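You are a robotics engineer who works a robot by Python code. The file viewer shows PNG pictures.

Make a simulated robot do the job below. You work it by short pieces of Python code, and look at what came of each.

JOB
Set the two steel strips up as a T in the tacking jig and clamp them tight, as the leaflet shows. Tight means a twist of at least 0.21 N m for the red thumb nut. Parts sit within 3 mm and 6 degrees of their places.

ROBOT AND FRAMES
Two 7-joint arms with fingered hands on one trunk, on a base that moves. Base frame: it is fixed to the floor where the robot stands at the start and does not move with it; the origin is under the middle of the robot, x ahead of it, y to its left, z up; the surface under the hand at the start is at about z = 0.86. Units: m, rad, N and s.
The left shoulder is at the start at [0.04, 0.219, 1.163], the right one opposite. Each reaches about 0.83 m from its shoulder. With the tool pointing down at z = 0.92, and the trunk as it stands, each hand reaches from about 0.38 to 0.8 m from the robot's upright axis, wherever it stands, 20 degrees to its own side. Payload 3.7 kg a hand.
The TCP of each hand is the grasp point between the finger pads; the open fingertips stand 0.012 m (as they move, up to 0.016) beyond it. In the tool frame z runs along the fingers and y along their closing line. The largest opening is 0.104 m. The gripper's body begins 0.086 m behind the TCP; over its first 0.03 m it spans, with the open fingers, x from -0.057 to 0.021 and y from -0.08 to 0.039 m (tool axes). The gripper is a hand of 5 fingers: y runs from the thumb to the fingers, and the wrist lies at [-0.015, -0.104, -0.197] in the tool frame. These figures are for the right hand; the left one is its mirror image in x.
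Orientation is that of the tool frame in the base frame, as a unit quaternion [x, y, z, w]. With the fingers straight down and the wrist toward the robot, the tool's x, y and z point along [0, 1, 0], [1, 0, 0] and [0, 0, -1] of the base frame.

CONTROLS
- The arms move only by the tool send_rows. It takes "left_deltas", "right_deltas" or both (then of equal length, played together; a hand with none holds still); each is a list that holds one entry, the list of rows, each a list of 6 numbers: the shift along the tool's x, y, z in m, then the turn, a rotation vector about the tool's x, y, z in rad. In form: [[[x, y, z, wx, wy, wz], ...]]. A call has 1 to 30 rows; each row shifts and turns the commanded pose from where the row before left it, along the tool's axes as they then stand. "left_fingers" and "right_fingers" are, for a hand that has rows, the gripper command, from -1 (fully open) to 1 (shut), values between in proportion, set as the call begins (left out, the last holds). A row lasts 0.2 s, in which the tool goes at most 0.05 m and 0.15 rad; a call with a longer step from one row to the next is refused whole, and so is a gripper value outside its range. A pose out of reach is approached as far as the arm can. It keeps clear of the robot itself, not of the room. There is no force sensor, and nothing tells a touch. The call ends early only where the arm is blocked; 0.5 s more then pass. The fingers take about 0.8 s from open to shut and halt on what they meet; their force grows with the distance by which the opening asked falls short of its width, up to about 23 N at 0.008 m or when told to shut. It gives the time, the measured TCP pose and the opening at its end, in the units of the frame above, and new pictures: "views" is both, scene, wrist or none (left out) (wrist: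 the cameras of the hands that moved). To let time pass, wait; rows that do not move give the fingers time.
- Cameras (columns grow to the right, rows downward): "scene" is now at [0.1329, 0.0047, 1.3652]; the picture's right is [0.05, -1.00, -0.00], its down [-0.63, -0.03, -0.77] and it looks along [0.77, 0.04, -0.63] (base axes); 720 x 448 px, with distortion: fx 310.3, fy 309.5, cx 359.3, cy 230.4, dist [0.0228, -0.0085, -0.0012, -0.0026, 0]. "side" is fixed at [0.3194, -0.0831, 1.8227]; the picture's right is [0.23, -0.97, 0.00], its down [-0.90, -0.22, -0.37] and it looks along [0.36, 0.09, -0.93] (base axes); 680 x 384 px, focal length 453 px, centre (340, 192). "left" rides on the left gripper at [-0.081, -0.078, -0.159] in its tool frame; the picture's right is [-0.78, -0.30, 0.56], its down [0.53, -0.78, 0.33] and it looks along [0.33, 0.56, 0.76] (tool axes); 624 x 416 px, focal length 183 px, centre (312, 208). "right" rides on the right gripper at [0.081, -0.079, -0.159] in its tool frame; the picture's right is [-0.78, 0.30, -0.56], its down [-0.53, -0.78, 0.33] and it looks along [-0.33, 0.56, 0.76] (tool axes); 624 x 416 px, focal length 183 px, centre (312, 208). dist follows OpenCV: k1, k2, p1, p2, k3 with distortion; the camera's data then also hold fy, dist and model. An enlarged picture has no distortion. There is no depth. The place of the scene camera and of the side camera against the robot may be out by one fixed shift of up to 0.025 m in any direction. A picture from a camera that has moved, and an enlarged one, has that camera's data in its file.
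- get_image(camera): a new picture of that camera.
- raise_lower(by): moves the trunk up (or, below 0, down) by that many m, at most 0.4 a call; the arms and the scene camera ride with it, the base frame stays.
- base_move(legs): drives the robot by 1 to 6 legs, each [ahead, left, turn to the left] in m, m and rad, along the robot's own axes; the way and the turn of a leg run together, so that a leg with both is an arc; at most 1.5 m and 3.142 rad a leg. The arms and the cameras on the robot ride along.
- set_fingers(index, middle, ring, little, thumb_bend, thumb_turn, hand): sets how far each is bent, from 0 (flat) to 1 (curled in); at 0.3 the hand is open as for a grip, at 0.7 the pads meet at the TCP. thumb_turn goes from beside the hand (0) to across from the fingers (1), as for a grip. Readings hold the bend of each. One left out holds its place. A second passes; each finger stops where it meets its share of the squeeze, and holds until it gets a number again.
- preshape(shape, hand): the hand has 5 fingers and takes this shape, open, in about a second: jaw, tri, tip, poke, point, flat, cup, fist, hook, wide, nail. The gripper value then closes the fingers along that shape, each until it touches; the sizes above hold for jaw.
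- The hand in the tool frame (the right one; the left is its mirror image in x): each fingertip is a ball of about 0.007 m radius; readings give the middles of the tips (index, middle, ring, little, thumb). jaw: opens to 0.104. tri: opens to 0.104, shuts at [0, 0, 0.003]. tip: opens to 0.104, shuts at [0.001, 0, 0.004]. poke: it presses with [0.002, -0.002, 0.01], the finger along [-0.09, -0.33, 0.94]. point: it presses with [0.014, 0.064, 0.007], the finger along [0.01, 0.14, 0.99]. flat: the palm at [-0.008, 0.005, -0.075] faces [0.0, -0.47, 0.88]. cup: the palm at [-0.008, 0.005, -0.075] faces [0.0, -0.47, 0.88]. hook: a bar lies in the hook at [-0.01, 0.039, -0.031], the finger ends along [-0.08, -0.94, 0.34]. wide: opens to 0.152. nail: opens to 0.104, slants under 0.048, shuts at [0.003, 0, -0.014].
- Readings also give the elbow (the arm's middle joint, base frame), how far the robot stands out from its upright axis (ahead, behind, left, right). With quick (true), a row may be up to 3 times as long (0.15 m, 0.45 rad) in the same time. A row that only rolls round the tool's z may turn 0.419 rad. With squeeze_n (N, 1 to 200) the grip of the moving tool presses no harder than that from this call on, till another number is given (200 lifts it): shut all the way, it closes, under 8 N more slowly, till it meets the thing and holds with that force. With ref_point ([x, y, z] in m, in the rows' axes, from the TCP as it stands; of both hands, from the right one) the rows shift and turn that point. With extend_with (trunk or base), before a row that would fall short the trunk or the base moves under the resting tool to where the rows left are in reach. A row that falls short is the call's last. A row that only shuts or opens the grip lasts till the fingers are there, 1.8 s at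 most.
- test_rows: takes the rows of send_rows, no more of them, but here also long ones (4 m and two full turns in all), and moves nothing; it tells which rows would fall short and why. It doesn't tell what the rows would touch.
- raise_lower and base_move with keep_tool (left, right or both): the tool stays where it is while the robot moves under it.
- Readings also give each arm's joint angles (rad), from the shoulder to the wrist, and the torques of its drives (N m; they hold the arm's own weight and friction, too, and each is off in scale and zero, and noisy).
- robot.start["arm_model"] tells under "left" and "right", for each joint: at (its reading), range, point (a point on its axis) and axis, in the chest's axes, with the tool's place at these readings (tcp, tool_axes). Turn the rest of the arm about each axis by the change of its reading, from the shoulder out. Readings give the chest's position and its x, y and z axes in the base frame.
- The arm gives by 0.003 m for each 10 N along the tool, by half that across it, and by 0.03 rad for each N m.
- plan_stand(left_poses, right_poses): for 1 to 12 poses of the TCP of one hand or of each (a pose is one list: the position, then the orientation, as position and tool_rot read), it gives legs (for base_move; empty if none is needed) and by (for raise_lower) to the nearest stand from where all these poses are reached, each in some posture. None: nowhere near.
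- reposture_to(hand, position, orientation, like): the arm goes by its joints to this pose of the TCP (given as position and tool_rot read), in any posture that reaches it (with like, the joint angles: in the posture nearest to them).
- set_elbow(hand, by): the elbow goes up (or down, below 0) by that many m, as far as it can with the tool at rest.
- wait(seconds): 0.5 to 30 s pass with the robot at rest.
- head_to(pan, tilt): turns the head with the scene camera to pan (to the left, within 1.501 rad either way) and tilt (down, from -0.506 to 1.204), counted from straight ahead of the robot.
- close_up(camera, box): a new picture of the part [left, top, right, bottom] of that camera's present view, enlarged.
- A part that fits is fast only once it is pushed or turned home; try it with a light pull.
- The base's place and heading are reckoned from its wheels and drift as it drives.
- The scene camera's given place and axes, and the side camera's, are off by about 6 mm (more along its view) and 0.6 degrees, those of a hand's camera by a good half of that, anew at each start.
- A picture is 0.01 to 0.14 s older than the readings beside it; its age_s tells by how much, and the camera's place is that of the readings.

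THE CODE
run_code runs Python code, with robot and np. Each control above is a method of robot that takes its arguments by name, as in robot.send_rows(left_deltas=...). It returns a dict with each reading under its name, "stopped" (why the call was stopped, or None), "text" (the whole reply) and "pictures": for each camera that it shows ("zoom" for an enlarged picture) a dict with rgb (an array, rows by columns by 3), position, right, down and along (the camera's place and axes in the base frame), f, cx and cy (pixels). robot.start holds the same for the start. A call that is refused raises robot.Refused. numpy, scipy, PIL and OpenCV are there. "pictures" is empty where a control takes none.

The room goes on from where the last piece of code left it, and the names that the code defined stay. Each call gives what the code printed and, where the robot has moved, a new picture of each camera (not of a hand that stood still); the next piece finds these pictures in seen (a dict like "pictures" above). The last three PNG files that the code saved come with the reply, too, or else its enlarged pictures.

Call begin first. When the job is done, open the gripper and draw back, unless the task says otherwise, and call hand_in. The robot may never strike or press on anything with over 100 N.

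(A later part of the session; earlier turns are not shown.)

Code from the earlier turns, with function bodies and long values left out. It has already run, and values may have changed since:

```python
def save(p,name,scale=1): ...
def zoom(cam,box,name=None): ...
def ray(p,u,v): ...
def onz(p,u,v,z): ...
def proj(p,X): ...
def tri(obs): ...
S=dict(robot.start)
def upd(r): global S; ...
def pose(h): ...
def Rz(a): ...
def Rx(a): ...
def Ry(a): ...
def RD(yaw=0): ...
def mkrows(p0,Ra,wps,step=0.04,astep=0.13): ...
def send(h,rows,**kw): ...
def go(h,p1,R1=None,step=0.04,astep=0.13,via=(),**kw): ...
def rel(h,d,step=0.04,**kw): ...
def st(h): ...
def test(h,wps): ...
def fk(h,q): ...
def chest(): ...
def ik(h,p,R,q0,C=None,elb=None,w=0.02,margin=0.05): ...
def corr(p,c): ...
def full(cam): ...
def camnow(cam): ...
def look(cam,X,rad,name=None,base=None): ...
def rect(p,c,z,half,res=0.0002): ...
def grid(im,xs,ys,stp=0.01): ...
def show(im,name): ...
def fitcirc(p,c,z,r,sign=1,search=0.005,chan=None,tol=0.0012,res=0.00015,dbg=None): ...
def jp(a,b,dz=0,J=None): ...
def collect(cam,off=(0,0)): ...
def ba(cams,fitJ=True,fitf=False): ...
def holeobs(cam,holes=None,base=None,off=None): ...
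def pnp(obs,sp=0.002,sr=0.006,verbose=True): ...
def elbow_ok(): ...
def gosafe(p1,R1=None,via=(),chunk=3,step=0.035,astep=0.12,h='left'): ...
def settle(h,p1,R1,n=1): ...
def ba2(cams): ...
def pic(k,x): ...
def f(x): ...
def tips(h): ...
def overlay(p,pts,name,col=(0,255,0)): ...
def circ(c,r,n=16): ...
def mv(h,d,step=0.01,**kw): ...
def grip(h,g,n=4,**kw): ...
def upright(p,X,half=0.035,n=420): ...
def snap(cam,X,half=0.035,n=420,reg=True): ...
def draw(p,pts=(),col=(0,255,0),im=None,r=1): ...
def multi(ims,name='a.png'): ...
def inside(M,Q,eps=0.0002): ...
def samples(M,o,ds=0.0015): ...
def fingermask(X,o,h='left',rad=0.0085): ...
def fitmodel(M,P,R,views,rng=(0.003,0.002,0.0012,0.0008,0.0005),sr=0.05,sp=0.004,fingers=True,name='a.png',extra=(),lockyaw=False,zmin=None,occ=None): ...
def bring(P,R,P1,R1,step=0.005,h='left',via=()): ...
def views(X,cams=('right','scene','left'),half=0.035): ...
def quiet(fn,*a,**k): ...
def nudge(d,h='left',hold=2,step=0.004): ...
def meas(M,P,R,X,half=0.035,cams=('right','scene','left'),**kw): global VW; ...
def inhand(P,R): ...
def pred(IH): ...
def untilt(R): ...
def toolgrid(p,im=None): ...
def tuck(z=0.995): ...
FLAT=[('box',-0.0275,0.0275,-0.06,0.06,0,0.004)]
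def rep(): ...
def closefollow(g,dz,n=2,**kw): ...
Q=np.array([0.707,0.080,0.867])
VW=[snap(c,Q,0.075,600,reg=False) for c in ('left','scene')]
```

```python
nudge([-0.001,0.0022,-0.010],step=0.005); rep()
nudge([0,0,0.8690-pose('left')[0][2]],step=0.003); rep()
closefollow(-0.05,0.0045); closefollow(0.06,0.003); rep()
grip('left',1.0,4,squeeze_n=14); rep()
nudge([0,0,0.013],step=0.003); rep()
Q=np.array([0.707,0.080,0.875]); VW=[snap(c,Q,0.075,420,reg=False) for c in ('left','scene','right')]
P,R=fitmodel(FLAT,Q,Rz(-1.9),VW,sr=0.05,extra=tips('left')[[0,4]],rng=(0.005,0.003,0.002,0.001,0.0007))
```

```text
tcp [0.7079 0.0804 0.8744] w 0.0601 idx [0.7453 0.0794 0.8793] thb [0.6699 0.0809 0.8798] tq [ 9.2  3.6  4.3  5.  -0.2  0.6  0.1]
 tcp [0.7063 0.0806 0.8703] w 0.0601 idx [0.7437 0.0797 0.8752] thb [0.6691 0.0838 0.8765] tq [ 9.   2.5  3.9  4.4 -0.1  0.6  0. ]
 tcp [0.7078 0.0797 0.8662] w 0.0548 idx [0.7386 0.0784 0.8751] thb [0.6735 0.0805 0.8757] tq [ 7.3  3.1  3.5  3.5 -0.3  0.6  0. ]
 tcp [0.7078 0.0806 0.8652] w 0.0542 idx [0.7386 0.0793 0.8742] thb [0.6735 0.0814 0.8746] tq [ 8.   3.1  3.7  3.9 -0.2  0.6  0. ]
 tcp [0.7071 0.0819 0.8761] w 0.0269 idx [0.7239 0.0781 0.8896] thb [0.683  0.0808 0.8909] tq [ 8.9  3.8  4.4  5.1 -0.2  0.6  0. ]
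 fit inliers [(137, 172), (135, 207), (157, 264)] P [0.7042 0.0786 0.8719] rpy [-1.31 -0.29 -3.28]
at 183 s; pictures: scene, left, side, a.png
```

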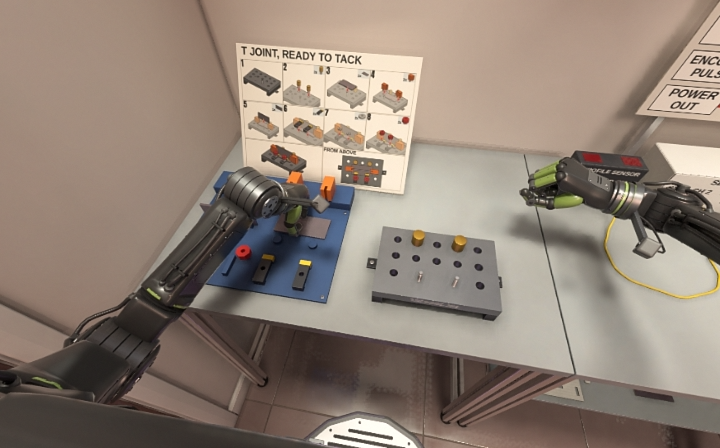

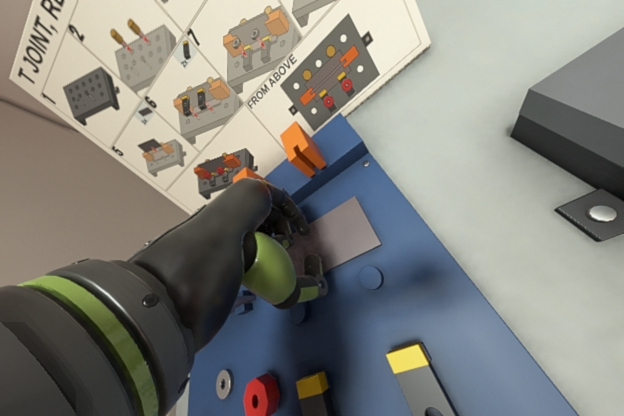

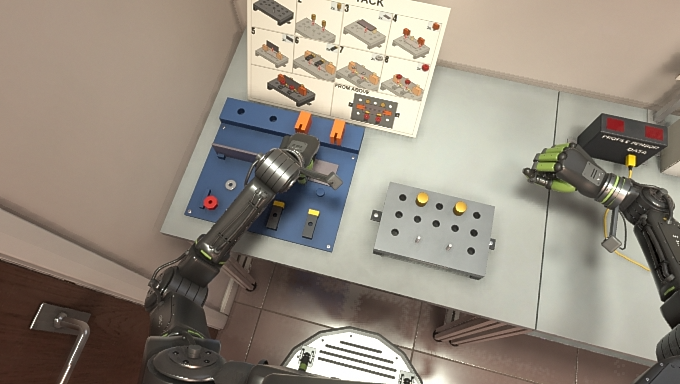

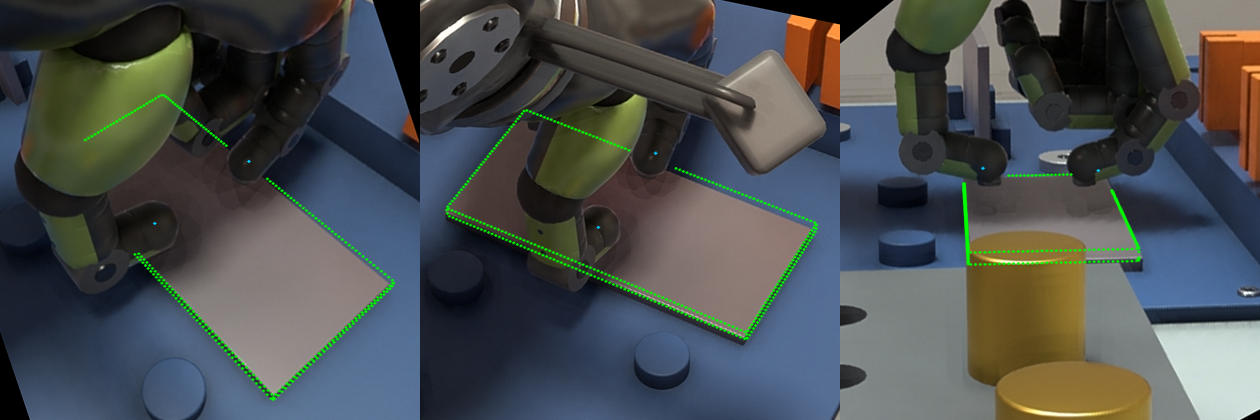

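```python
nudge([0,0,0.010],step=0.005); grip('left',-0.15,3); 
go('left',[0.706,0.091,0.884],RD(-2),step=0.01); nudge([0,0,0]); rep()
Q=np.array([0.706,0.080,0.867]); VW=[snap(c,Q,0.075,420,reg=False) for c in ('left','scene')]
P,R=fitmodel(FLAT,Q,Rz(-2.5),VW[:2],sr=0.01,extra=tips('left')[[0,4]],name='b.png')
e=np.r_[P[0]+0.001,0.091,0.874]-pose('left')[0]; nudge(e,step=0.005); nudge([0,0,0.8685-pose('left')[0][2]],step=0.003); rep()
closefollow(-0.05,0.0045); closefollow(0.06,0.0035); grip('left',1.0,3,squeeze_n=6); rep()
nudge([0,0,0.003]); nudge([0.001,-0.027,0],step=0.003); rep()
closefollow(-0.15,-0.007,n=2); nudge([0,0,0.015],step=0.006)
Q=np.array([0.707,0.053,0.867]); VW=[snap(c,Q,0.075,420,reg=False) for c in ('left','scene')]
P,R=fitmodel(FLAT,Q,Rz(-2),VW[:2],sr=0.01,extra=tips('left')[[0,4]],rng=(0.005,0.003,0.002,0.001,0.0007))
```

```text
tcp [0.7061 0.0911 0.8835] w 0.0599 idx [0.7431 0.0894 0.8892] thb [0.6687 0.0926 0.8895] tq [ 9.   4.2  4.4  4.9 -0.2  0.6  0. ]
 fit inliers [(205, 270), (261, 282)] P [0.7058 0.0806 0.8667] rpy [ 0.18 -1.09 -2.69]
 tcp [0.7066 0.0909 0.869 ] w 0.0596 idx [0.7435 0.089  0.8747] thb [0.6696 0.0933 0.8747] tq [8.  2.9 3.4 4.  0.  0.4 0. ]
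 tcp [0.7072 0.0906 0.8654] w 0.0552 idx [0.7385 0.0895 0.8749] thb [0.6736 0.0916 0.8741] tq [ 4.4  3.9  2.1  1.4 -0.1 -0.4 -0.1]
 tcp [0.708  0.0657 0.8636] w 0.0536 idx [0.7388 0.0654 0.8739] thb [0.6751 0.0668 0.8742] tq [7.6 1.3 2.7 4.3 0.3 0.4 0.1]
 fit inliers [(202, 260), (204, 288)] P [0.7042 0.0575 0.8678] rpy [ 0.6  -0.75 -2.05]
at 199 s; pictures: scene, left, side, b.png, a.png
```

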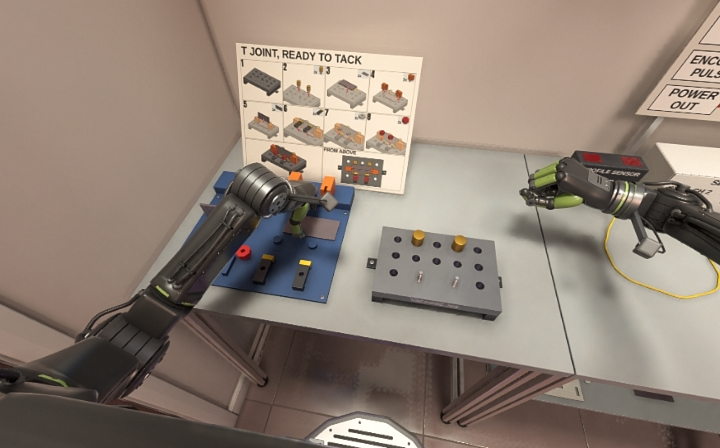

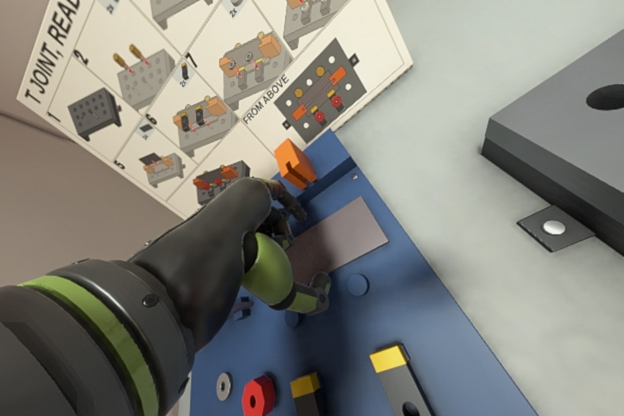

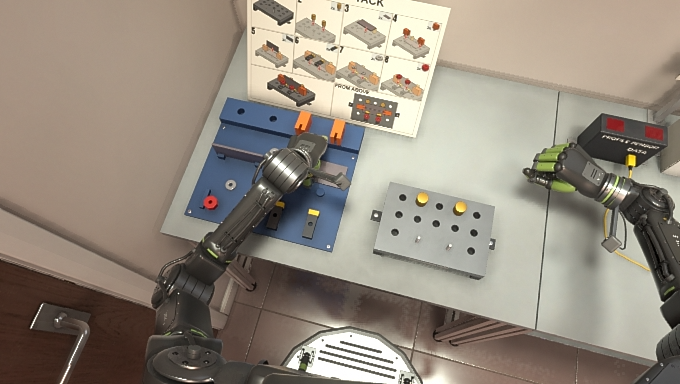

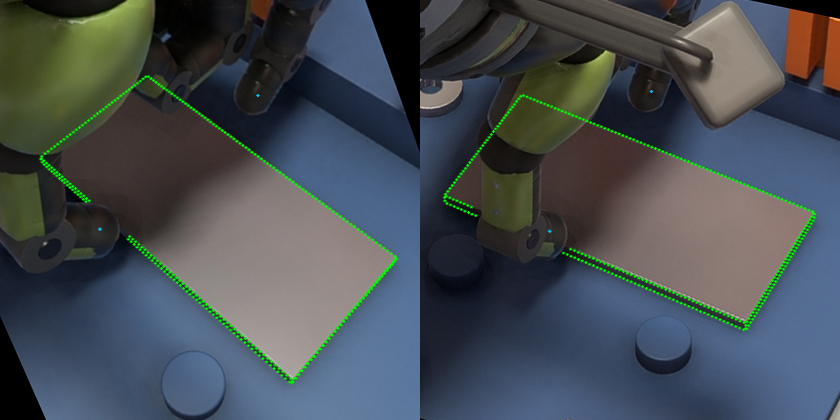

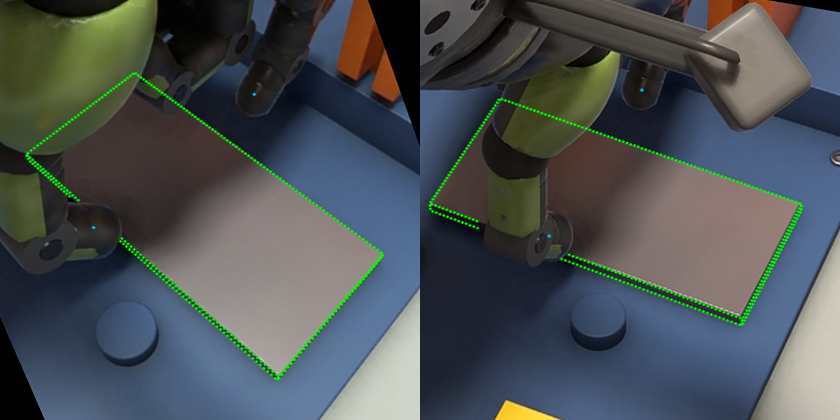

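```python
mv('left',[-0.01,0.0,0.07],step=0.02); upd(robot.preshape(shape='tip',hand='left')); grip('left',0.55,4,squeeze_n=10); print(S['left_fingertips'])
gosafe([0.7075,0.129,0.89],RD(-1),via=[([0.705,0.128,0.94],RD(-1))],step=0.02); nudge([0,0,0]); st('left')
nudge(np.array([0.7075,0.128,0.879])-pose('left')[0]); rep()
nudge([0.001,-0.045,0],step=0.004); rep()
Q=np.array([0.705,0.017,0.867]); VW=[snap(c,Q,0.085,420,reg=False) for c in ('left','scene')]
P,R=fitmodel(FLAT,Q,Rz(-2),VW[:2],sr=0.02,extra=tips('left')[[0,4]],rng=(0.006,0.003,0.002,0.001,0.0007))
```

```text
[[0.0002, 0.0189, 0.0042], [0.0072, -0.0045, -0.047], [0.0242, -0.007, -0.0555], [0.0364, -0.008, -0.0616], [0.0, -0.0199, 0.003]]
elbow out [0.3684, 0.25, 0.9991]
  -> [0.3715, 0.1688, 0.9625]
left p [0.7109 0.1293 0.8886] rpy [-0.    0.16 -0.89] w 0.0268 q [ 0.32  0.3  -0.05  1.83  0.27 -1.48  0.1 ] elb [0.3448, 0.1771, 0.9494] t 209.6
 tcp [0.7058 0.1273 0.8804] w 0.0268 idx [0.7247 0.1272 0.8761] thb [0.6859 0.1276 0.8775] tq [8.7 2.4 2.4 5.7 0.1 0.7 0. ]
 tcp [0.705  0.0825 0.8812] w 0.024 idx [0.7233 0.0831 0.8774] thb [0.6837 0.0824 0.878 ] tq [8.2 0.4 1.6 4.7 0.3 0.6 0.1]
 fit inliers [(191, 283), (211, 326)] P [0.7063 0.0189 0.8671] rpy [ 0.08 -1.   -1.49]
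at 214 s; pictures: scene, left, side, a.png
```

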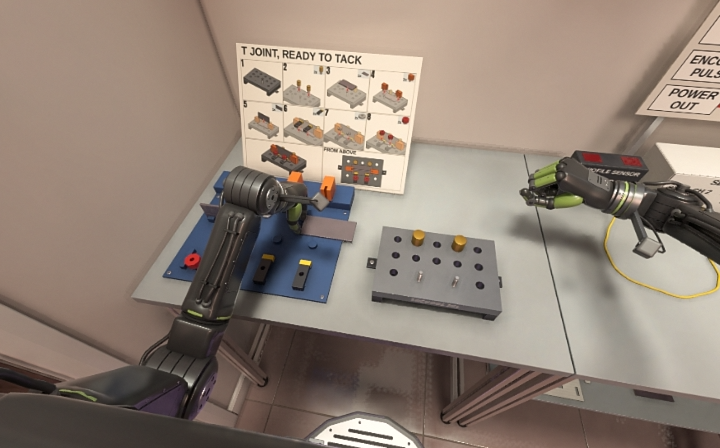

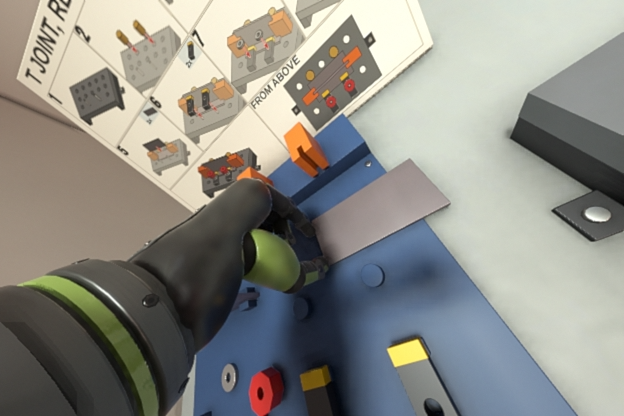

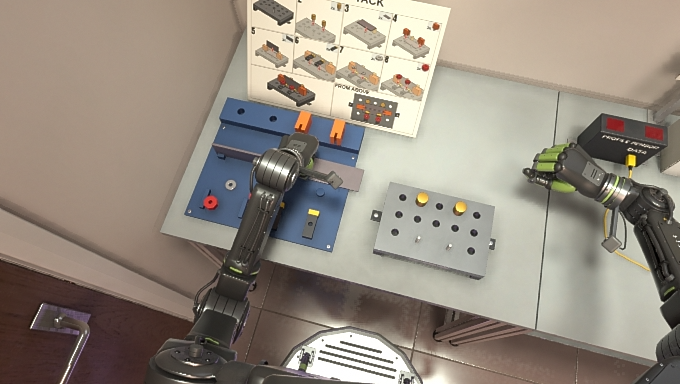

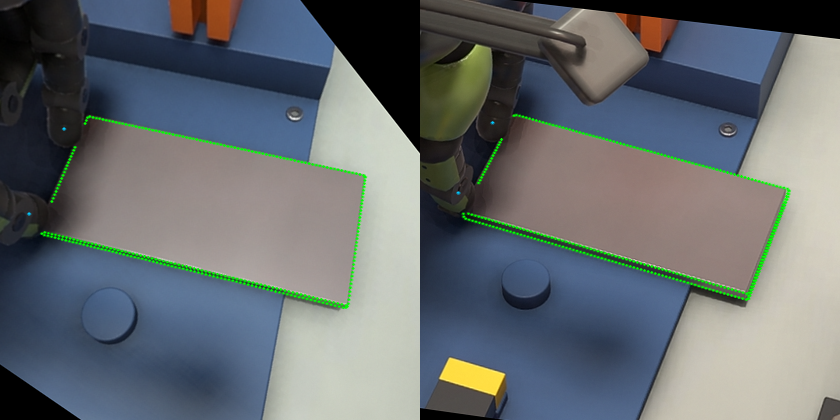

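```python
nudge([0.001,-0.030,-0.0005],step=0.004); nudge([0.0,-0.019,0],step=0.002,hold=3); rep()
nudge([0,0.005,0.004]); mv('left',[0,0,0.05],step=0.02)
upd(robot.preshape(shape='tri',hand='left')); grip('left',-0.35,4); print(S['left_grip_width'],S['left_fingertips'])
gosafe([0.707,-0.036,0.93],RD(-1)); nudge([0,0,0])
Q=np.array([0.707,-0.030,0.865]); VW=[snap(c,Q,0.085,600,reg=False) for c in ('left','scene')]
P,R=fitmodel(FLAT,Q,Rz(-1.5)@Rx(4.5),VW[:2],sr=0.02,extra=tips('left')[[0,1,4]],rng=(0.006,0.003,0.002,0.001,0.0007))
```

```text
tcp [0.7083 0.0369 0.88  ] w 0.0233 idx [0.7274 0.0369 0.8757] thb [0.6884 0.0369 0.8765] tq [ 7.2 -0.8  1.4  4.5  0.5  0.4  0.1]
0.0712 [[-0.0079, 0.0421, 0.0039], [0.0087, 0.0436, 0.003], [0.0242, -0.007, -0.0555], [0.0364, -0.008, -0.0616], [-0.0003, -0.0429, 0.0022]]
 fit inliers [(149, 233), (300, 337)] P [ 0.7104 -0.0256  0.8644] rpy [ 4.77 -0.96 -2.48]
at 226 s; pictures: scene, left, side, a.png
```

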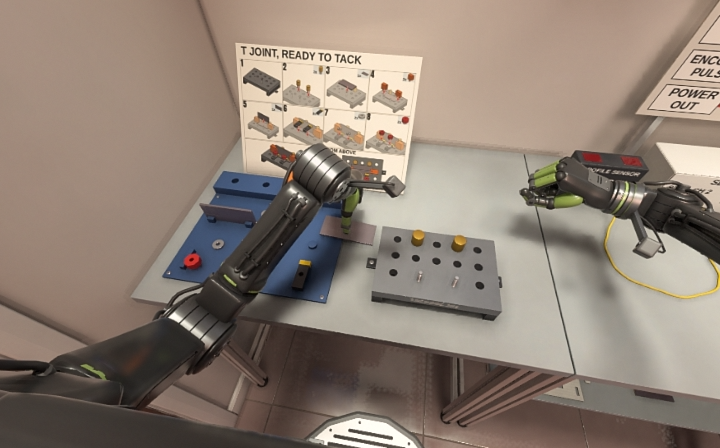

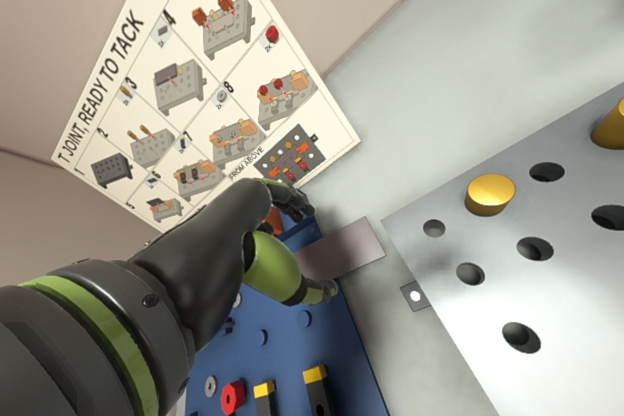

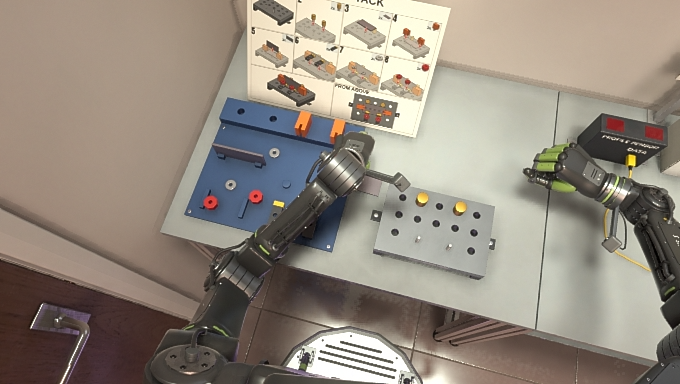

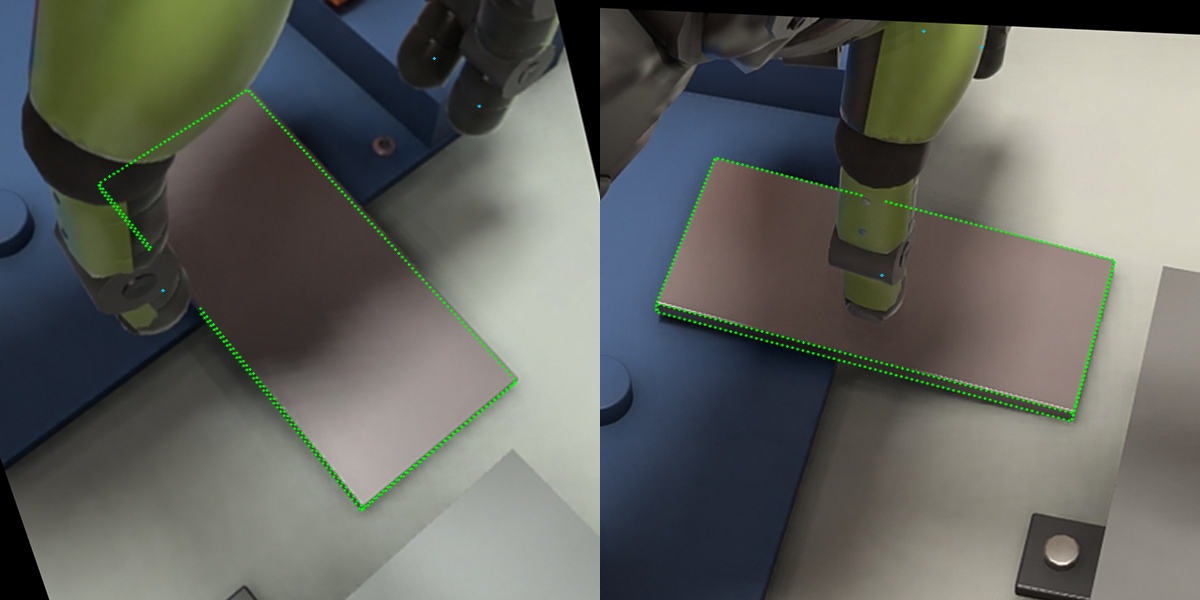

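```python
Rg=Rx(4.8)@RD(-2.3); Pg=np.array([0.7098,-0.0335,0.873])
go('left',Pg+[0,0,0.012],Rg,step=0.012); nudge([0,0,0]); nudge(Pg+[0,0,0.005]-pose('left')[0]); rep(); nudge(Pg-pose('left')[0]); rep(); print(tips('left')[1])
grip('left',1.0,5,squeeze_n=16); rep(); print(tips('left')[1])
nudge([0,0,0.010],step=0.002,hold=4); rep()
Q=np.array([0.7098,-0.0256,0.875]); VW=[snap(c,Q,0.085,600,reg=False) for c in ('left','scene')]
P,R=fitmodel(FLAT,Q,Rz(-2.3)@Rx(4.5),VW[:2],sr=0.03,extra=tips('left')[[0,1,4]],rng=(0.006,0.003,0.002,0.001,0.0007))
```

```text
tcp [ 0.709  -0.0349  0.8781] w 0.0712 idx [ 0.7507 -0.0442  0.8734] thb [ 0.6661 -0.0333  0.876 ] tq [10.  -0.7  3.3  5.5 -0.3  0.6  0.1]
 tcp [ 0.7102 -0.0338  0.8727] w 0.0712 idx [ 0.7519 -0.0431  0.8681] thb [ 0.6673 -0.0322  0.8706] tq [10.3 -1.7  3.2  5.5 -0.4  0.5  0.1]
[ 0.7541 -0.0267  0.8703]
 tcp [ 0.7116 -0.0336  0.8794] w 0.0397 idx [ 0.736  -0.0418  0.8746] thb [ 0.6839 -0.032   0.8765] tq [ 6.3 -0.2  2.   2.7 -0.1 -0.1 -0. ]
[ 0.7394 -0.0253  0.8767]
 tcp [ 0.7111 -0.0336  0.8818] w 0.0374 idx [ 0.7355 -0.0418  0.8767] thb [ 0.6855 -0.0327  0.879 ] tq [11.5 -1.6  3.5  6.1 -0.5  0.8  0.1]
 fit inliers [(136, 213), (128, 206)] P [ 0.7058 -0.026   0.8737] rpy [ 4.38  3.53 -2.79]
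at 234 s; pictures: scene, left, side, a.png
```

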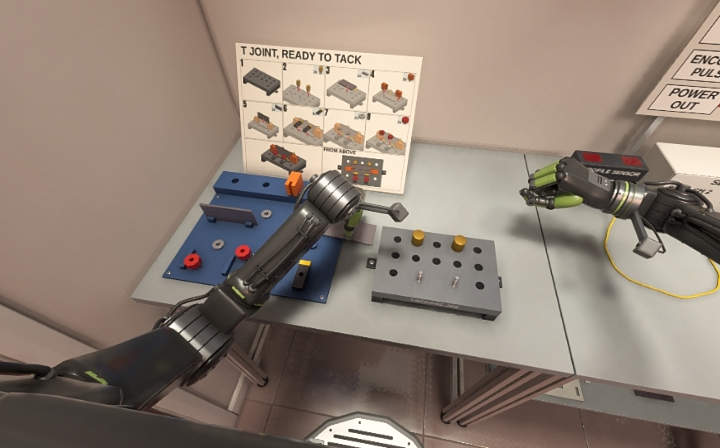

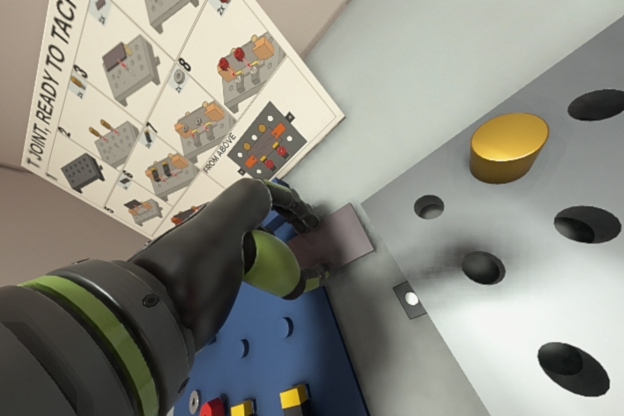

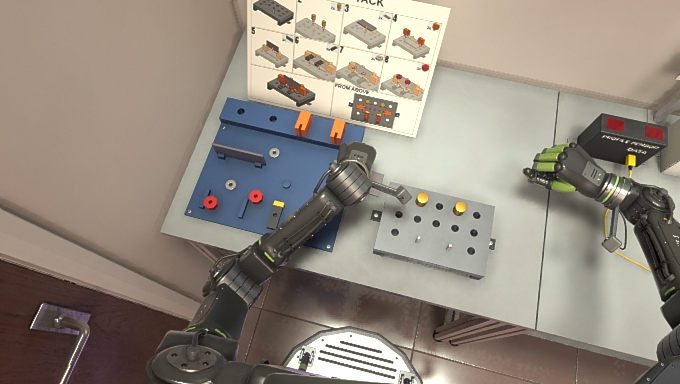

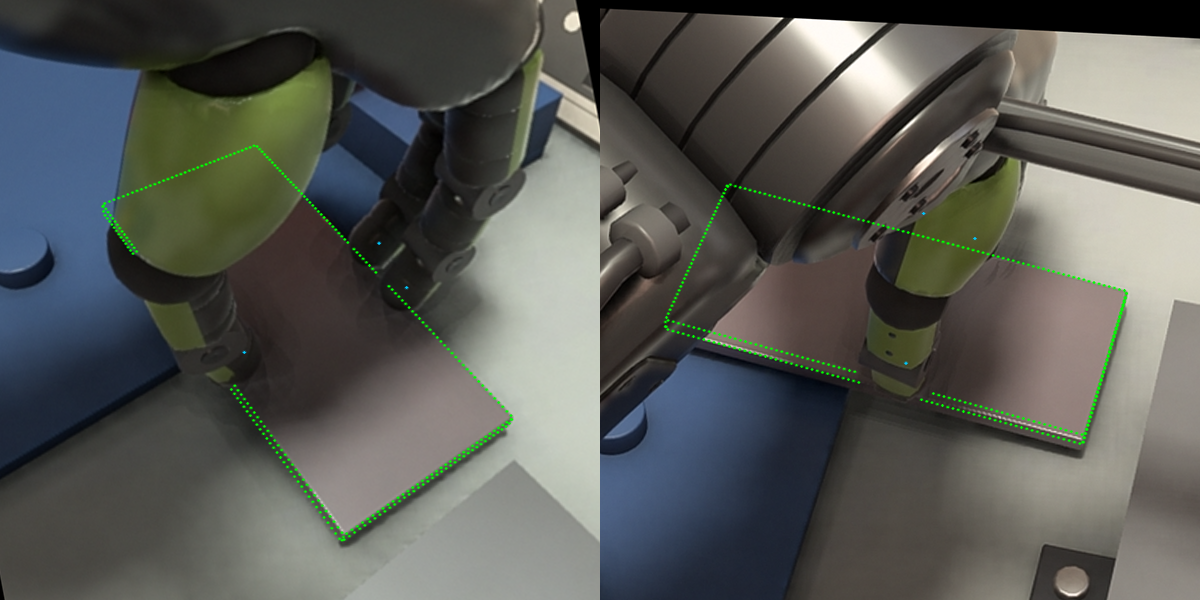

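```python
nudge([0,0,0.012],step=0.006); grip('left',-0.28,4,squeeze_n=5); print(S['left_grip_width'],S['left_fingertips'])
go('left',[0.710,-0.047,0.895],Ry(-1.0)@RD(-2.3),step=0.012); nudge([0,0,0])
Q=np.array([0.710,-0.0256,0.8645]); VW=[snap(c,Q,0.085,420,reg=False) for c in ('left','scene')]
P,R=fitmodel(FLAT,Q,Rz(-2.3)@Rx(4.8),VW[:2],sr=0.005,extra=tips('left')[[0,1,4]],name='b.png')
nudge(np.array([0.710,-0.047,0.877])-pose('left')[0],step=0.006); rep()
for i in range(5): nudge([0,0,-0.0017]); rep()
print(tips('left')[1])
```

```text
0.0648 [[-0.008, 0.0402, 0.0036], [0.0085, 0.0402, 0.0042], [0.0257, -0.0078, -0.0558], [0.0367, -0.008, -0.0625], [0.0002, -0.0411, 0.0035]]
 fit inliers [(92, 184), (213, 257)] P [ 0.707  -0.0271  0.8677] rpy [ 5.12 -0.61 -3.19]
 tcp [ 0.7077 -0.0464  0.8776] w 0.0648 idx [ 0.7476 -0.056   0.8746] thb [ 0.6667 -0.0445  0.8734] tq [ 9.7 -0.9  3.1  5.2 -0.3  0.7  0.1]
 tcp [ 0.7077 -0.0472  0.8755] w 0.0648 idx [ 0.7476 -0.0568  0.8725] thb [ 0.6667 -0.0453  0.8713] tq [ 9.7 -1.1  3.2  5.4 -0.3  0.6  0. ]
 tcp [ 0.7082 -0.0465  0.874 ] w 0.0648 idx [ 0.7481 -0.0561  0.871 ] thb [ 0.6672 -0.0446  0.8698] tq [ 9.7 -0.8  3.2  5.6 -0.3  0.6  0.1]
 tcp [ 0.7084 -0.0471  0.872 ] w 0.0648 idx [ 0.7483 -0.0567  0.869 ] thb [ 0.6674 -0.0452  0.8678] tq [10.  -1.3  3.   5.  -0.2  0.5  0. ]
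 tcp [ 0.7092 -0.0473  0.8719] w 0.0684 idx [ 0.7491 -0.057   0.8689] thb [ 0.6666 -0.0453  0.8685] tq [ 8.2 -1.2  2.6  3.8 -0.1  0.2 -0. ]
 tcp [ 0.7093 -0.0472  0.8723] w 0.0644 idx [ 0.7492 -0.0569  0.8692] thb [ 0.6674 -0.0453  0.87  ] tq [ 7.1  0.1  2.3  3.9 -0.3  0.3  0. ]
[ 0.7499 -0.0404  0.8687]
at 243 s; pictures: scene, left, side, b.png
```

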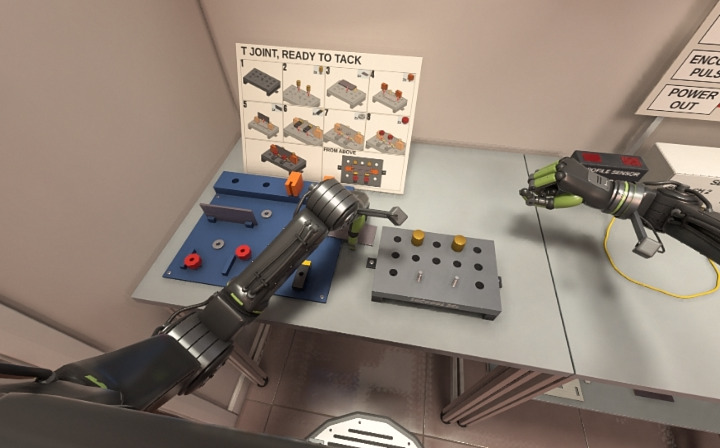

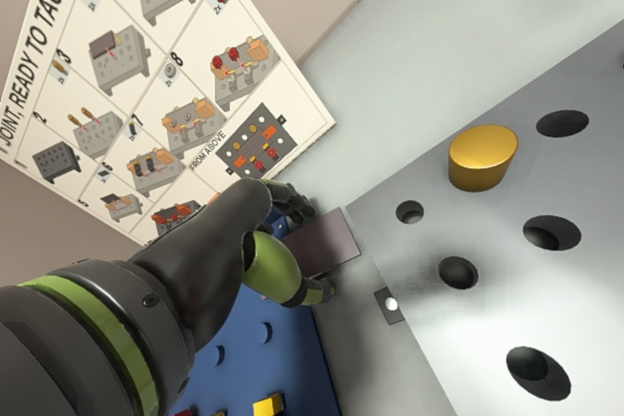

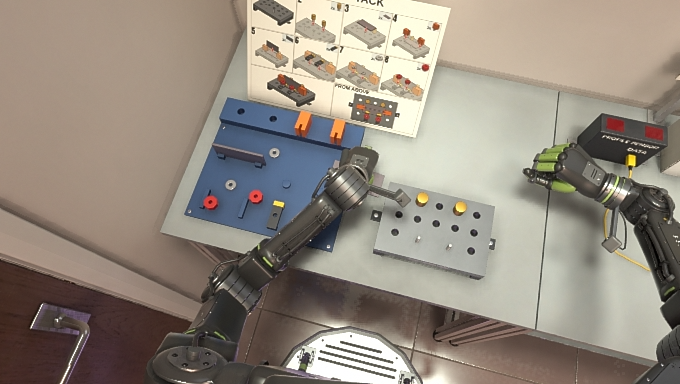

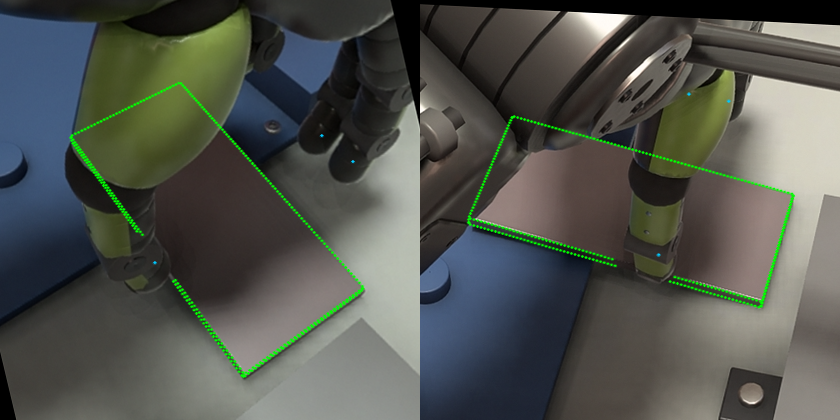

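```python
def g4(w): return 1-2*w/0.104
def rep3():
    t=tips('left'); print(' tcp',pose('left')[0],'w',S['left_grip_width'],'idx',t[0],'mid',t[1],'thb',t[4],'tq',np.round(S['left_joint torques'][:4],1))
nudge([0,0,0.001])
for w in (0.058,0.054,0.050):
    grip('left',g4(w),3,squeeze_n=5); rep3()
VW=[snap(c,[0.708,-0.045,0.868],0.05,600,reg=False) for c in ('left','scene')]; multi([draw(p,tips('left')[[0,1,4]]) for p in VW])
```

```text
tcp [ 0.7076 -0.0476  0.872 ] w 0.0585 idx [ 0.7429 -0.0576  0.8679] mid [ 0.7437 -0.04    0.868 ] thb [ 0.6694 -0.0459  0.8686] tq [ 7.3 -0.1  2.5  3.8]
 tcp [ 0.7074 -0.0475  0.872 ] w 0.0553 idx [ 0.7403 -0.0572  0.8688] mid [ 0.7425 -0.0406  0.8683] thb [ 0.6722 -0.0463  0.8681] tq [ 7.5 -0.2  2.4  3.8]
 tcp [ 0.7072 -0.0475  0.8722] w 0.0518 idx [ 0.7385 -0.0581  0.8684] mid [ 0.7405 -0.0395  0.8687] thb [ 0.6724 -0.0475  0.8684] tq [ 7.7 -0.5  2.4  3.5]
at 248 s; pictures: scene, left, side, a.png
```

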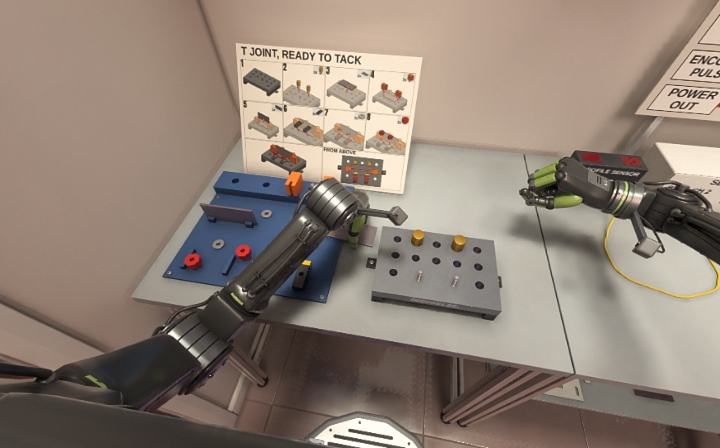

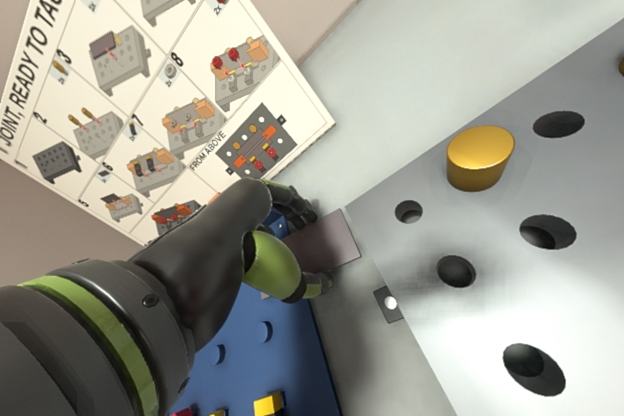

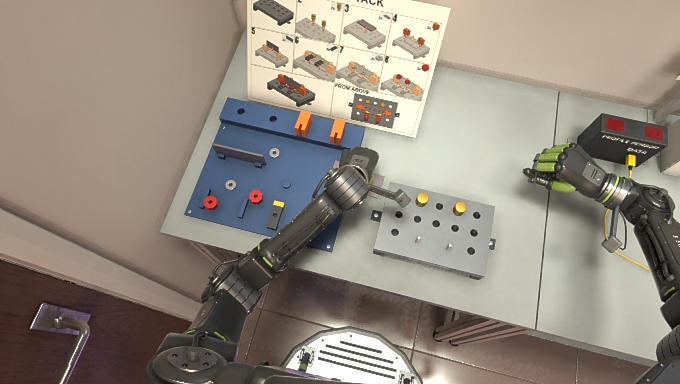

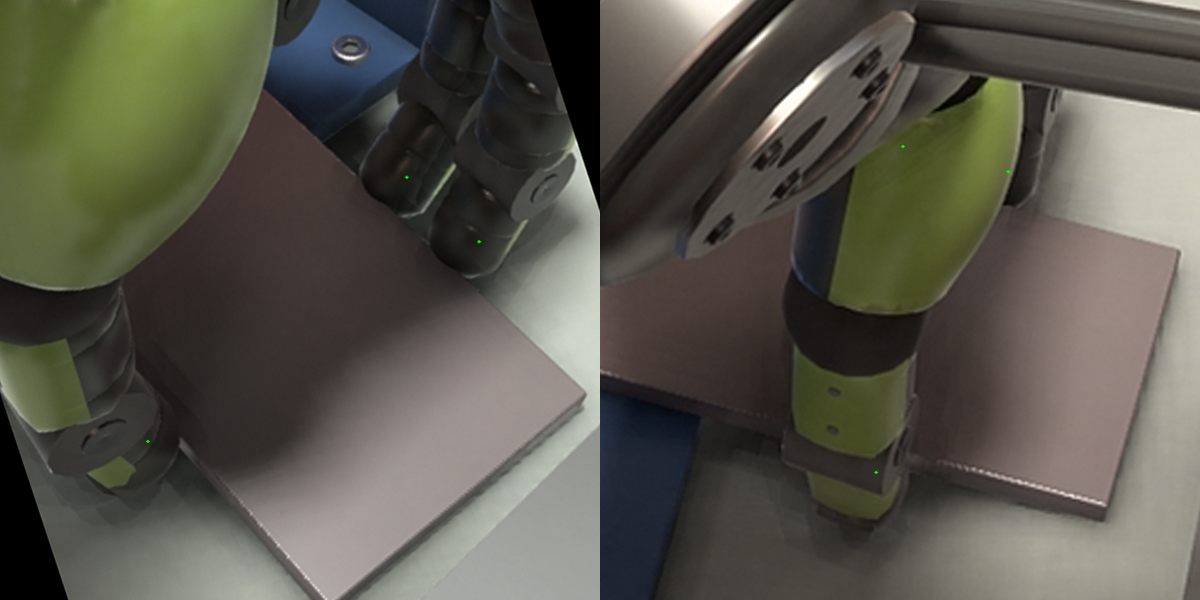

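```python
nudge([0,0,0.0015]); nudge([0,0.0125,0],step=0.002); rep3()
Q=np.array([0.707,-0.0145,0.8655]); VW=[snap(c,Q,0.085,600,reg=False) for c in ('left','scene')]
P,R=fitmodel(FLAT,Q,Rz(-3)@Rx(3),VW[:2],sr=0.03,extra=tips('left')[[0,1,4]])
```

```text
tcp [ 0.7094 -0.0341  0.8713] w 0.0517 idx [ 0.7407 -0.0447  0.8676] mid [ 0.7424 -0.0269  0.8682] thb [ 0.6758 -0.0335  0.8674] tq [9.  0.6 3.4 3.7]
 fit inliers [(145, 189), (154, 231)] P [ 0.7085 -0.0156  0.8648] rpy [ 2.84 -0.61 -3.96]
at 250 s; pictures: scene, left, side, a.png
```

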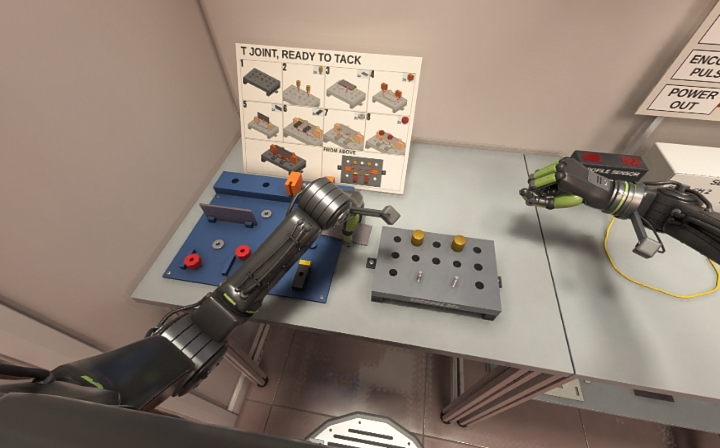

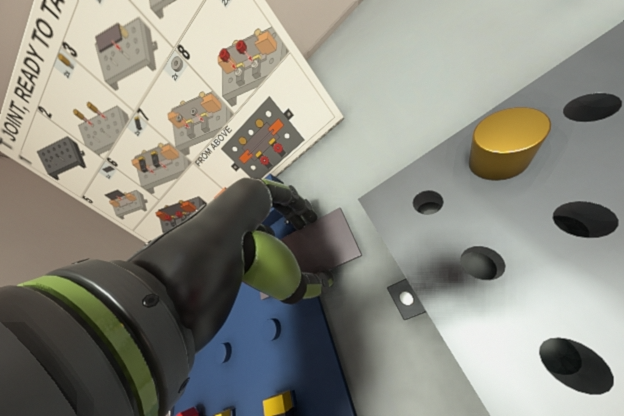

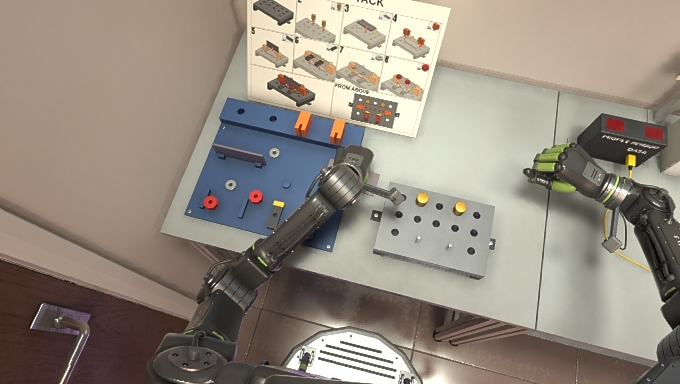

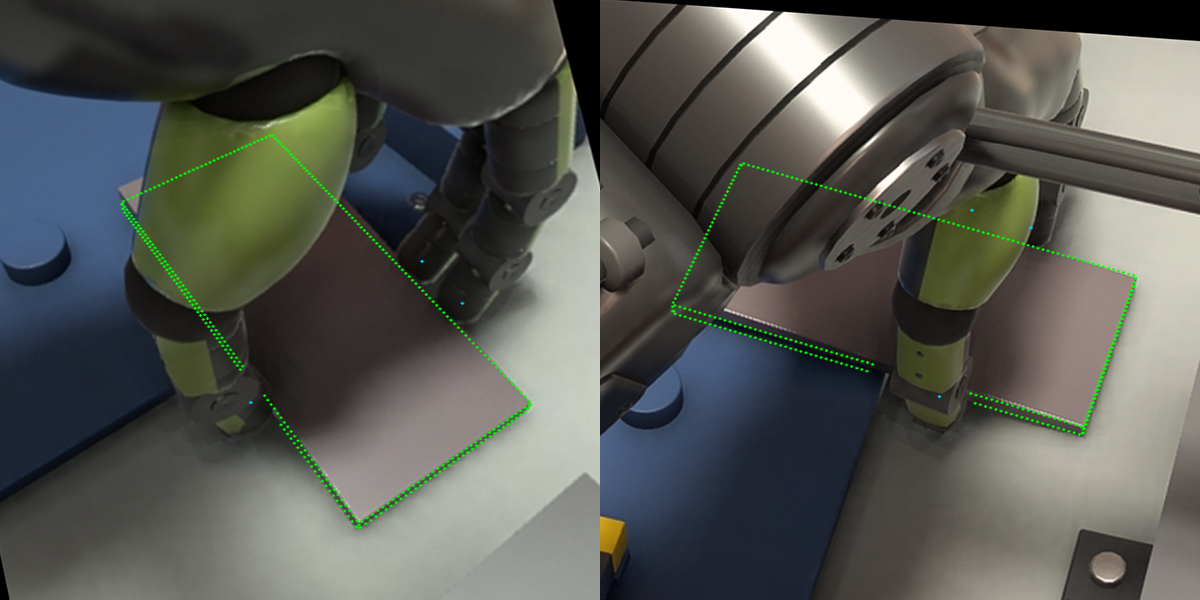

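```python
grip('left',g4(0.062),5,squeeze_n=5); rep3()
Q=np.array([0.708,-0.0145,0.866]); VW=[snap(c,Q,0.085,600,reg=False) for c in ('left','scene')]
P,R=fitmodel(FLAT,Q,Rz(-3.5),VW[:2],sr=0.03,extra=tips('left')[[0,1,4]]); print(onz(VW[1],287,374,0.866))
```

```text
tcp [ 0.7099 -0.0334  0.8723] w 0.0615 idx [ 0.7468 -0.0435  0.8683] mid [ 0.7486 -0.027   0.8687] thb [ 0.6703 -0.032   0.8689] tq [ 8.2 -0.3  2.7  4.4]
 fit inliers [(156, 230), (140, 238)] P [ 0.7072 -0.0166  0.8681] rpy [ 0.02 -0.36 -3.87]
[ 0.6818 -0.0175  0.866 ]
at 252 s; pictures: scene, left, side, a.png
```

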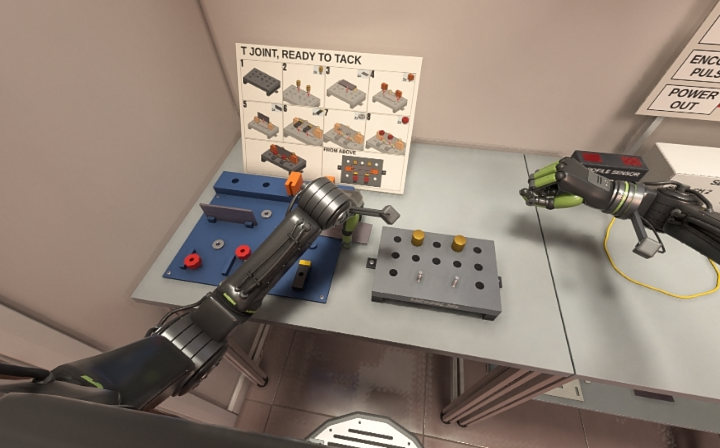

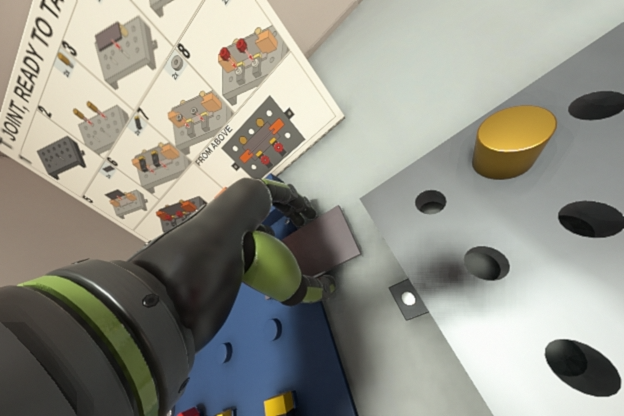

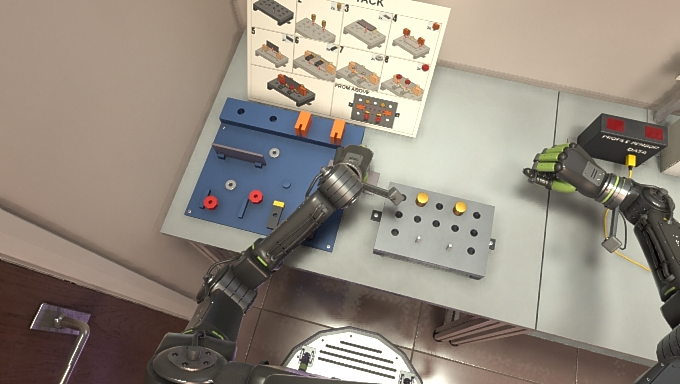

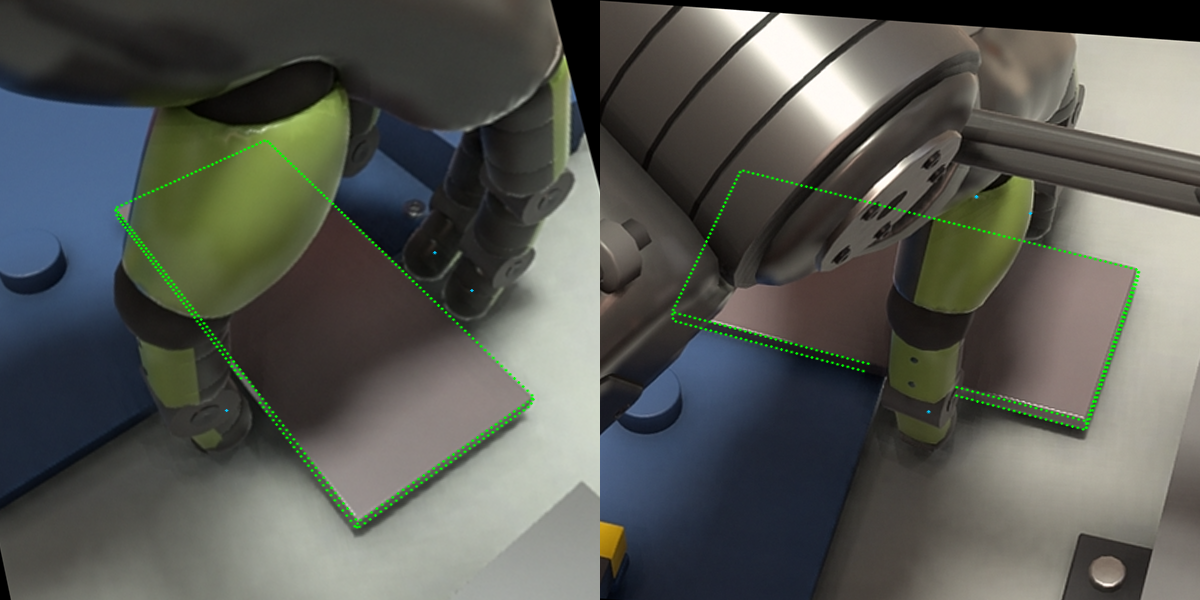

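```python
nudge([-0.001,0.001,-0.0012]); rep3()
for w,f_ in ((0.056,5),(0.052,6),(0.0485,14)):
    grip('left',g4(w),3,squeeze_n=f_); rep3()
nudge([0,0,0.009],step=0.0015,hold=3); rep3()
Q=np.array([0.707,-0.0155,0.873]); VW=[snap(c,Q,0.085,600,reg=False) for c in ('left','scene')]
P,R=fitmodel(FLAT,Q,Rz(-3.8),VW[:2],sr=0.05,extra=tips('left')[[0,1,4]],name='b.png')
upd(robot.wait(seconds=3)); rep3()
VW=[snap(c,Q,0.085,600,reg=False) for c in ('left','scene')]
P,R=fitmodel(FLAT,P,R,VW[:2],sr=0.05,extra=tips('left')[[0,1,4]])
```

```text
tcp [ 0.7093 -0.0333  0.8714] w 0.0611 idx [ 0.7462 -0.0434  0.8674] mid [ 0.748  -0.0269  0.8678] thb [ 0.6688 -0.0329  0.8678] tq [ 7.6 -0.7  2.2  3.5]
 tcp [ 0.7083 -0.0339  0.8715] w 0.0565 idx [ 0.7425 -0.0438  0.8669] mid [ 0.7433 -0.0278  0.8673] thb [ 0.6712 -0.0325  0.8673] tq [ 7.3 -0.1  2.7  3.6]
 tcp [ 0.7083 -0.034   0.8716] w 0.0523 idx [ 0.7395 -0.0439  0.868 ] mid [ 0.7412 -0.0275  0.8682] thb [ 0.6729 -0.0327  0.8669] tq [7.2 0.4 2.5 3.6]
 tcp [ 0.7078 -0.0338  0.8715] w 0.0504 idx [ 0.7384 -0.044   0.867 ] mid [ 0.7392 -0.0268  0.8686] thb [ 0.6734 -0.0331  0.8684] tq [7.4 0.1 2.6 3.8]
 tcp [ 0.7076 -0.0335  0.8773] w 0.051 idx [ 0.7397 -0.0443  0.874 ] mid [ 0.7391 -0.0265  0.8746] thb [ 0.6733 -0.0328  0.8739] tq [10.9 -1.1  3.6  6.1]
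 fit inliers [(143, 216), (156, 206)] P [ 0.7057 -0.0168  0.8716] rpy [-3.39 -1.35 -4.79]
 tcp [ 0.7076 -0.0335  0.8772] w 0.051 idx [ 0.7397 -0.0443  0.8739] mid [ 0.7391 -0.0265  0.8745] thb [ 0.6733 -0.0328  0.8738] tq [10.9 -1.   3.6  6. ]
 fit inliers [(141, 216), (160, 207)] P [ 0.7057 -0.0168  0.8716] rpy [-3.25 -1.27 -4.71]
at 262 s; pictures: scene, left, side, b.png, a.png
```

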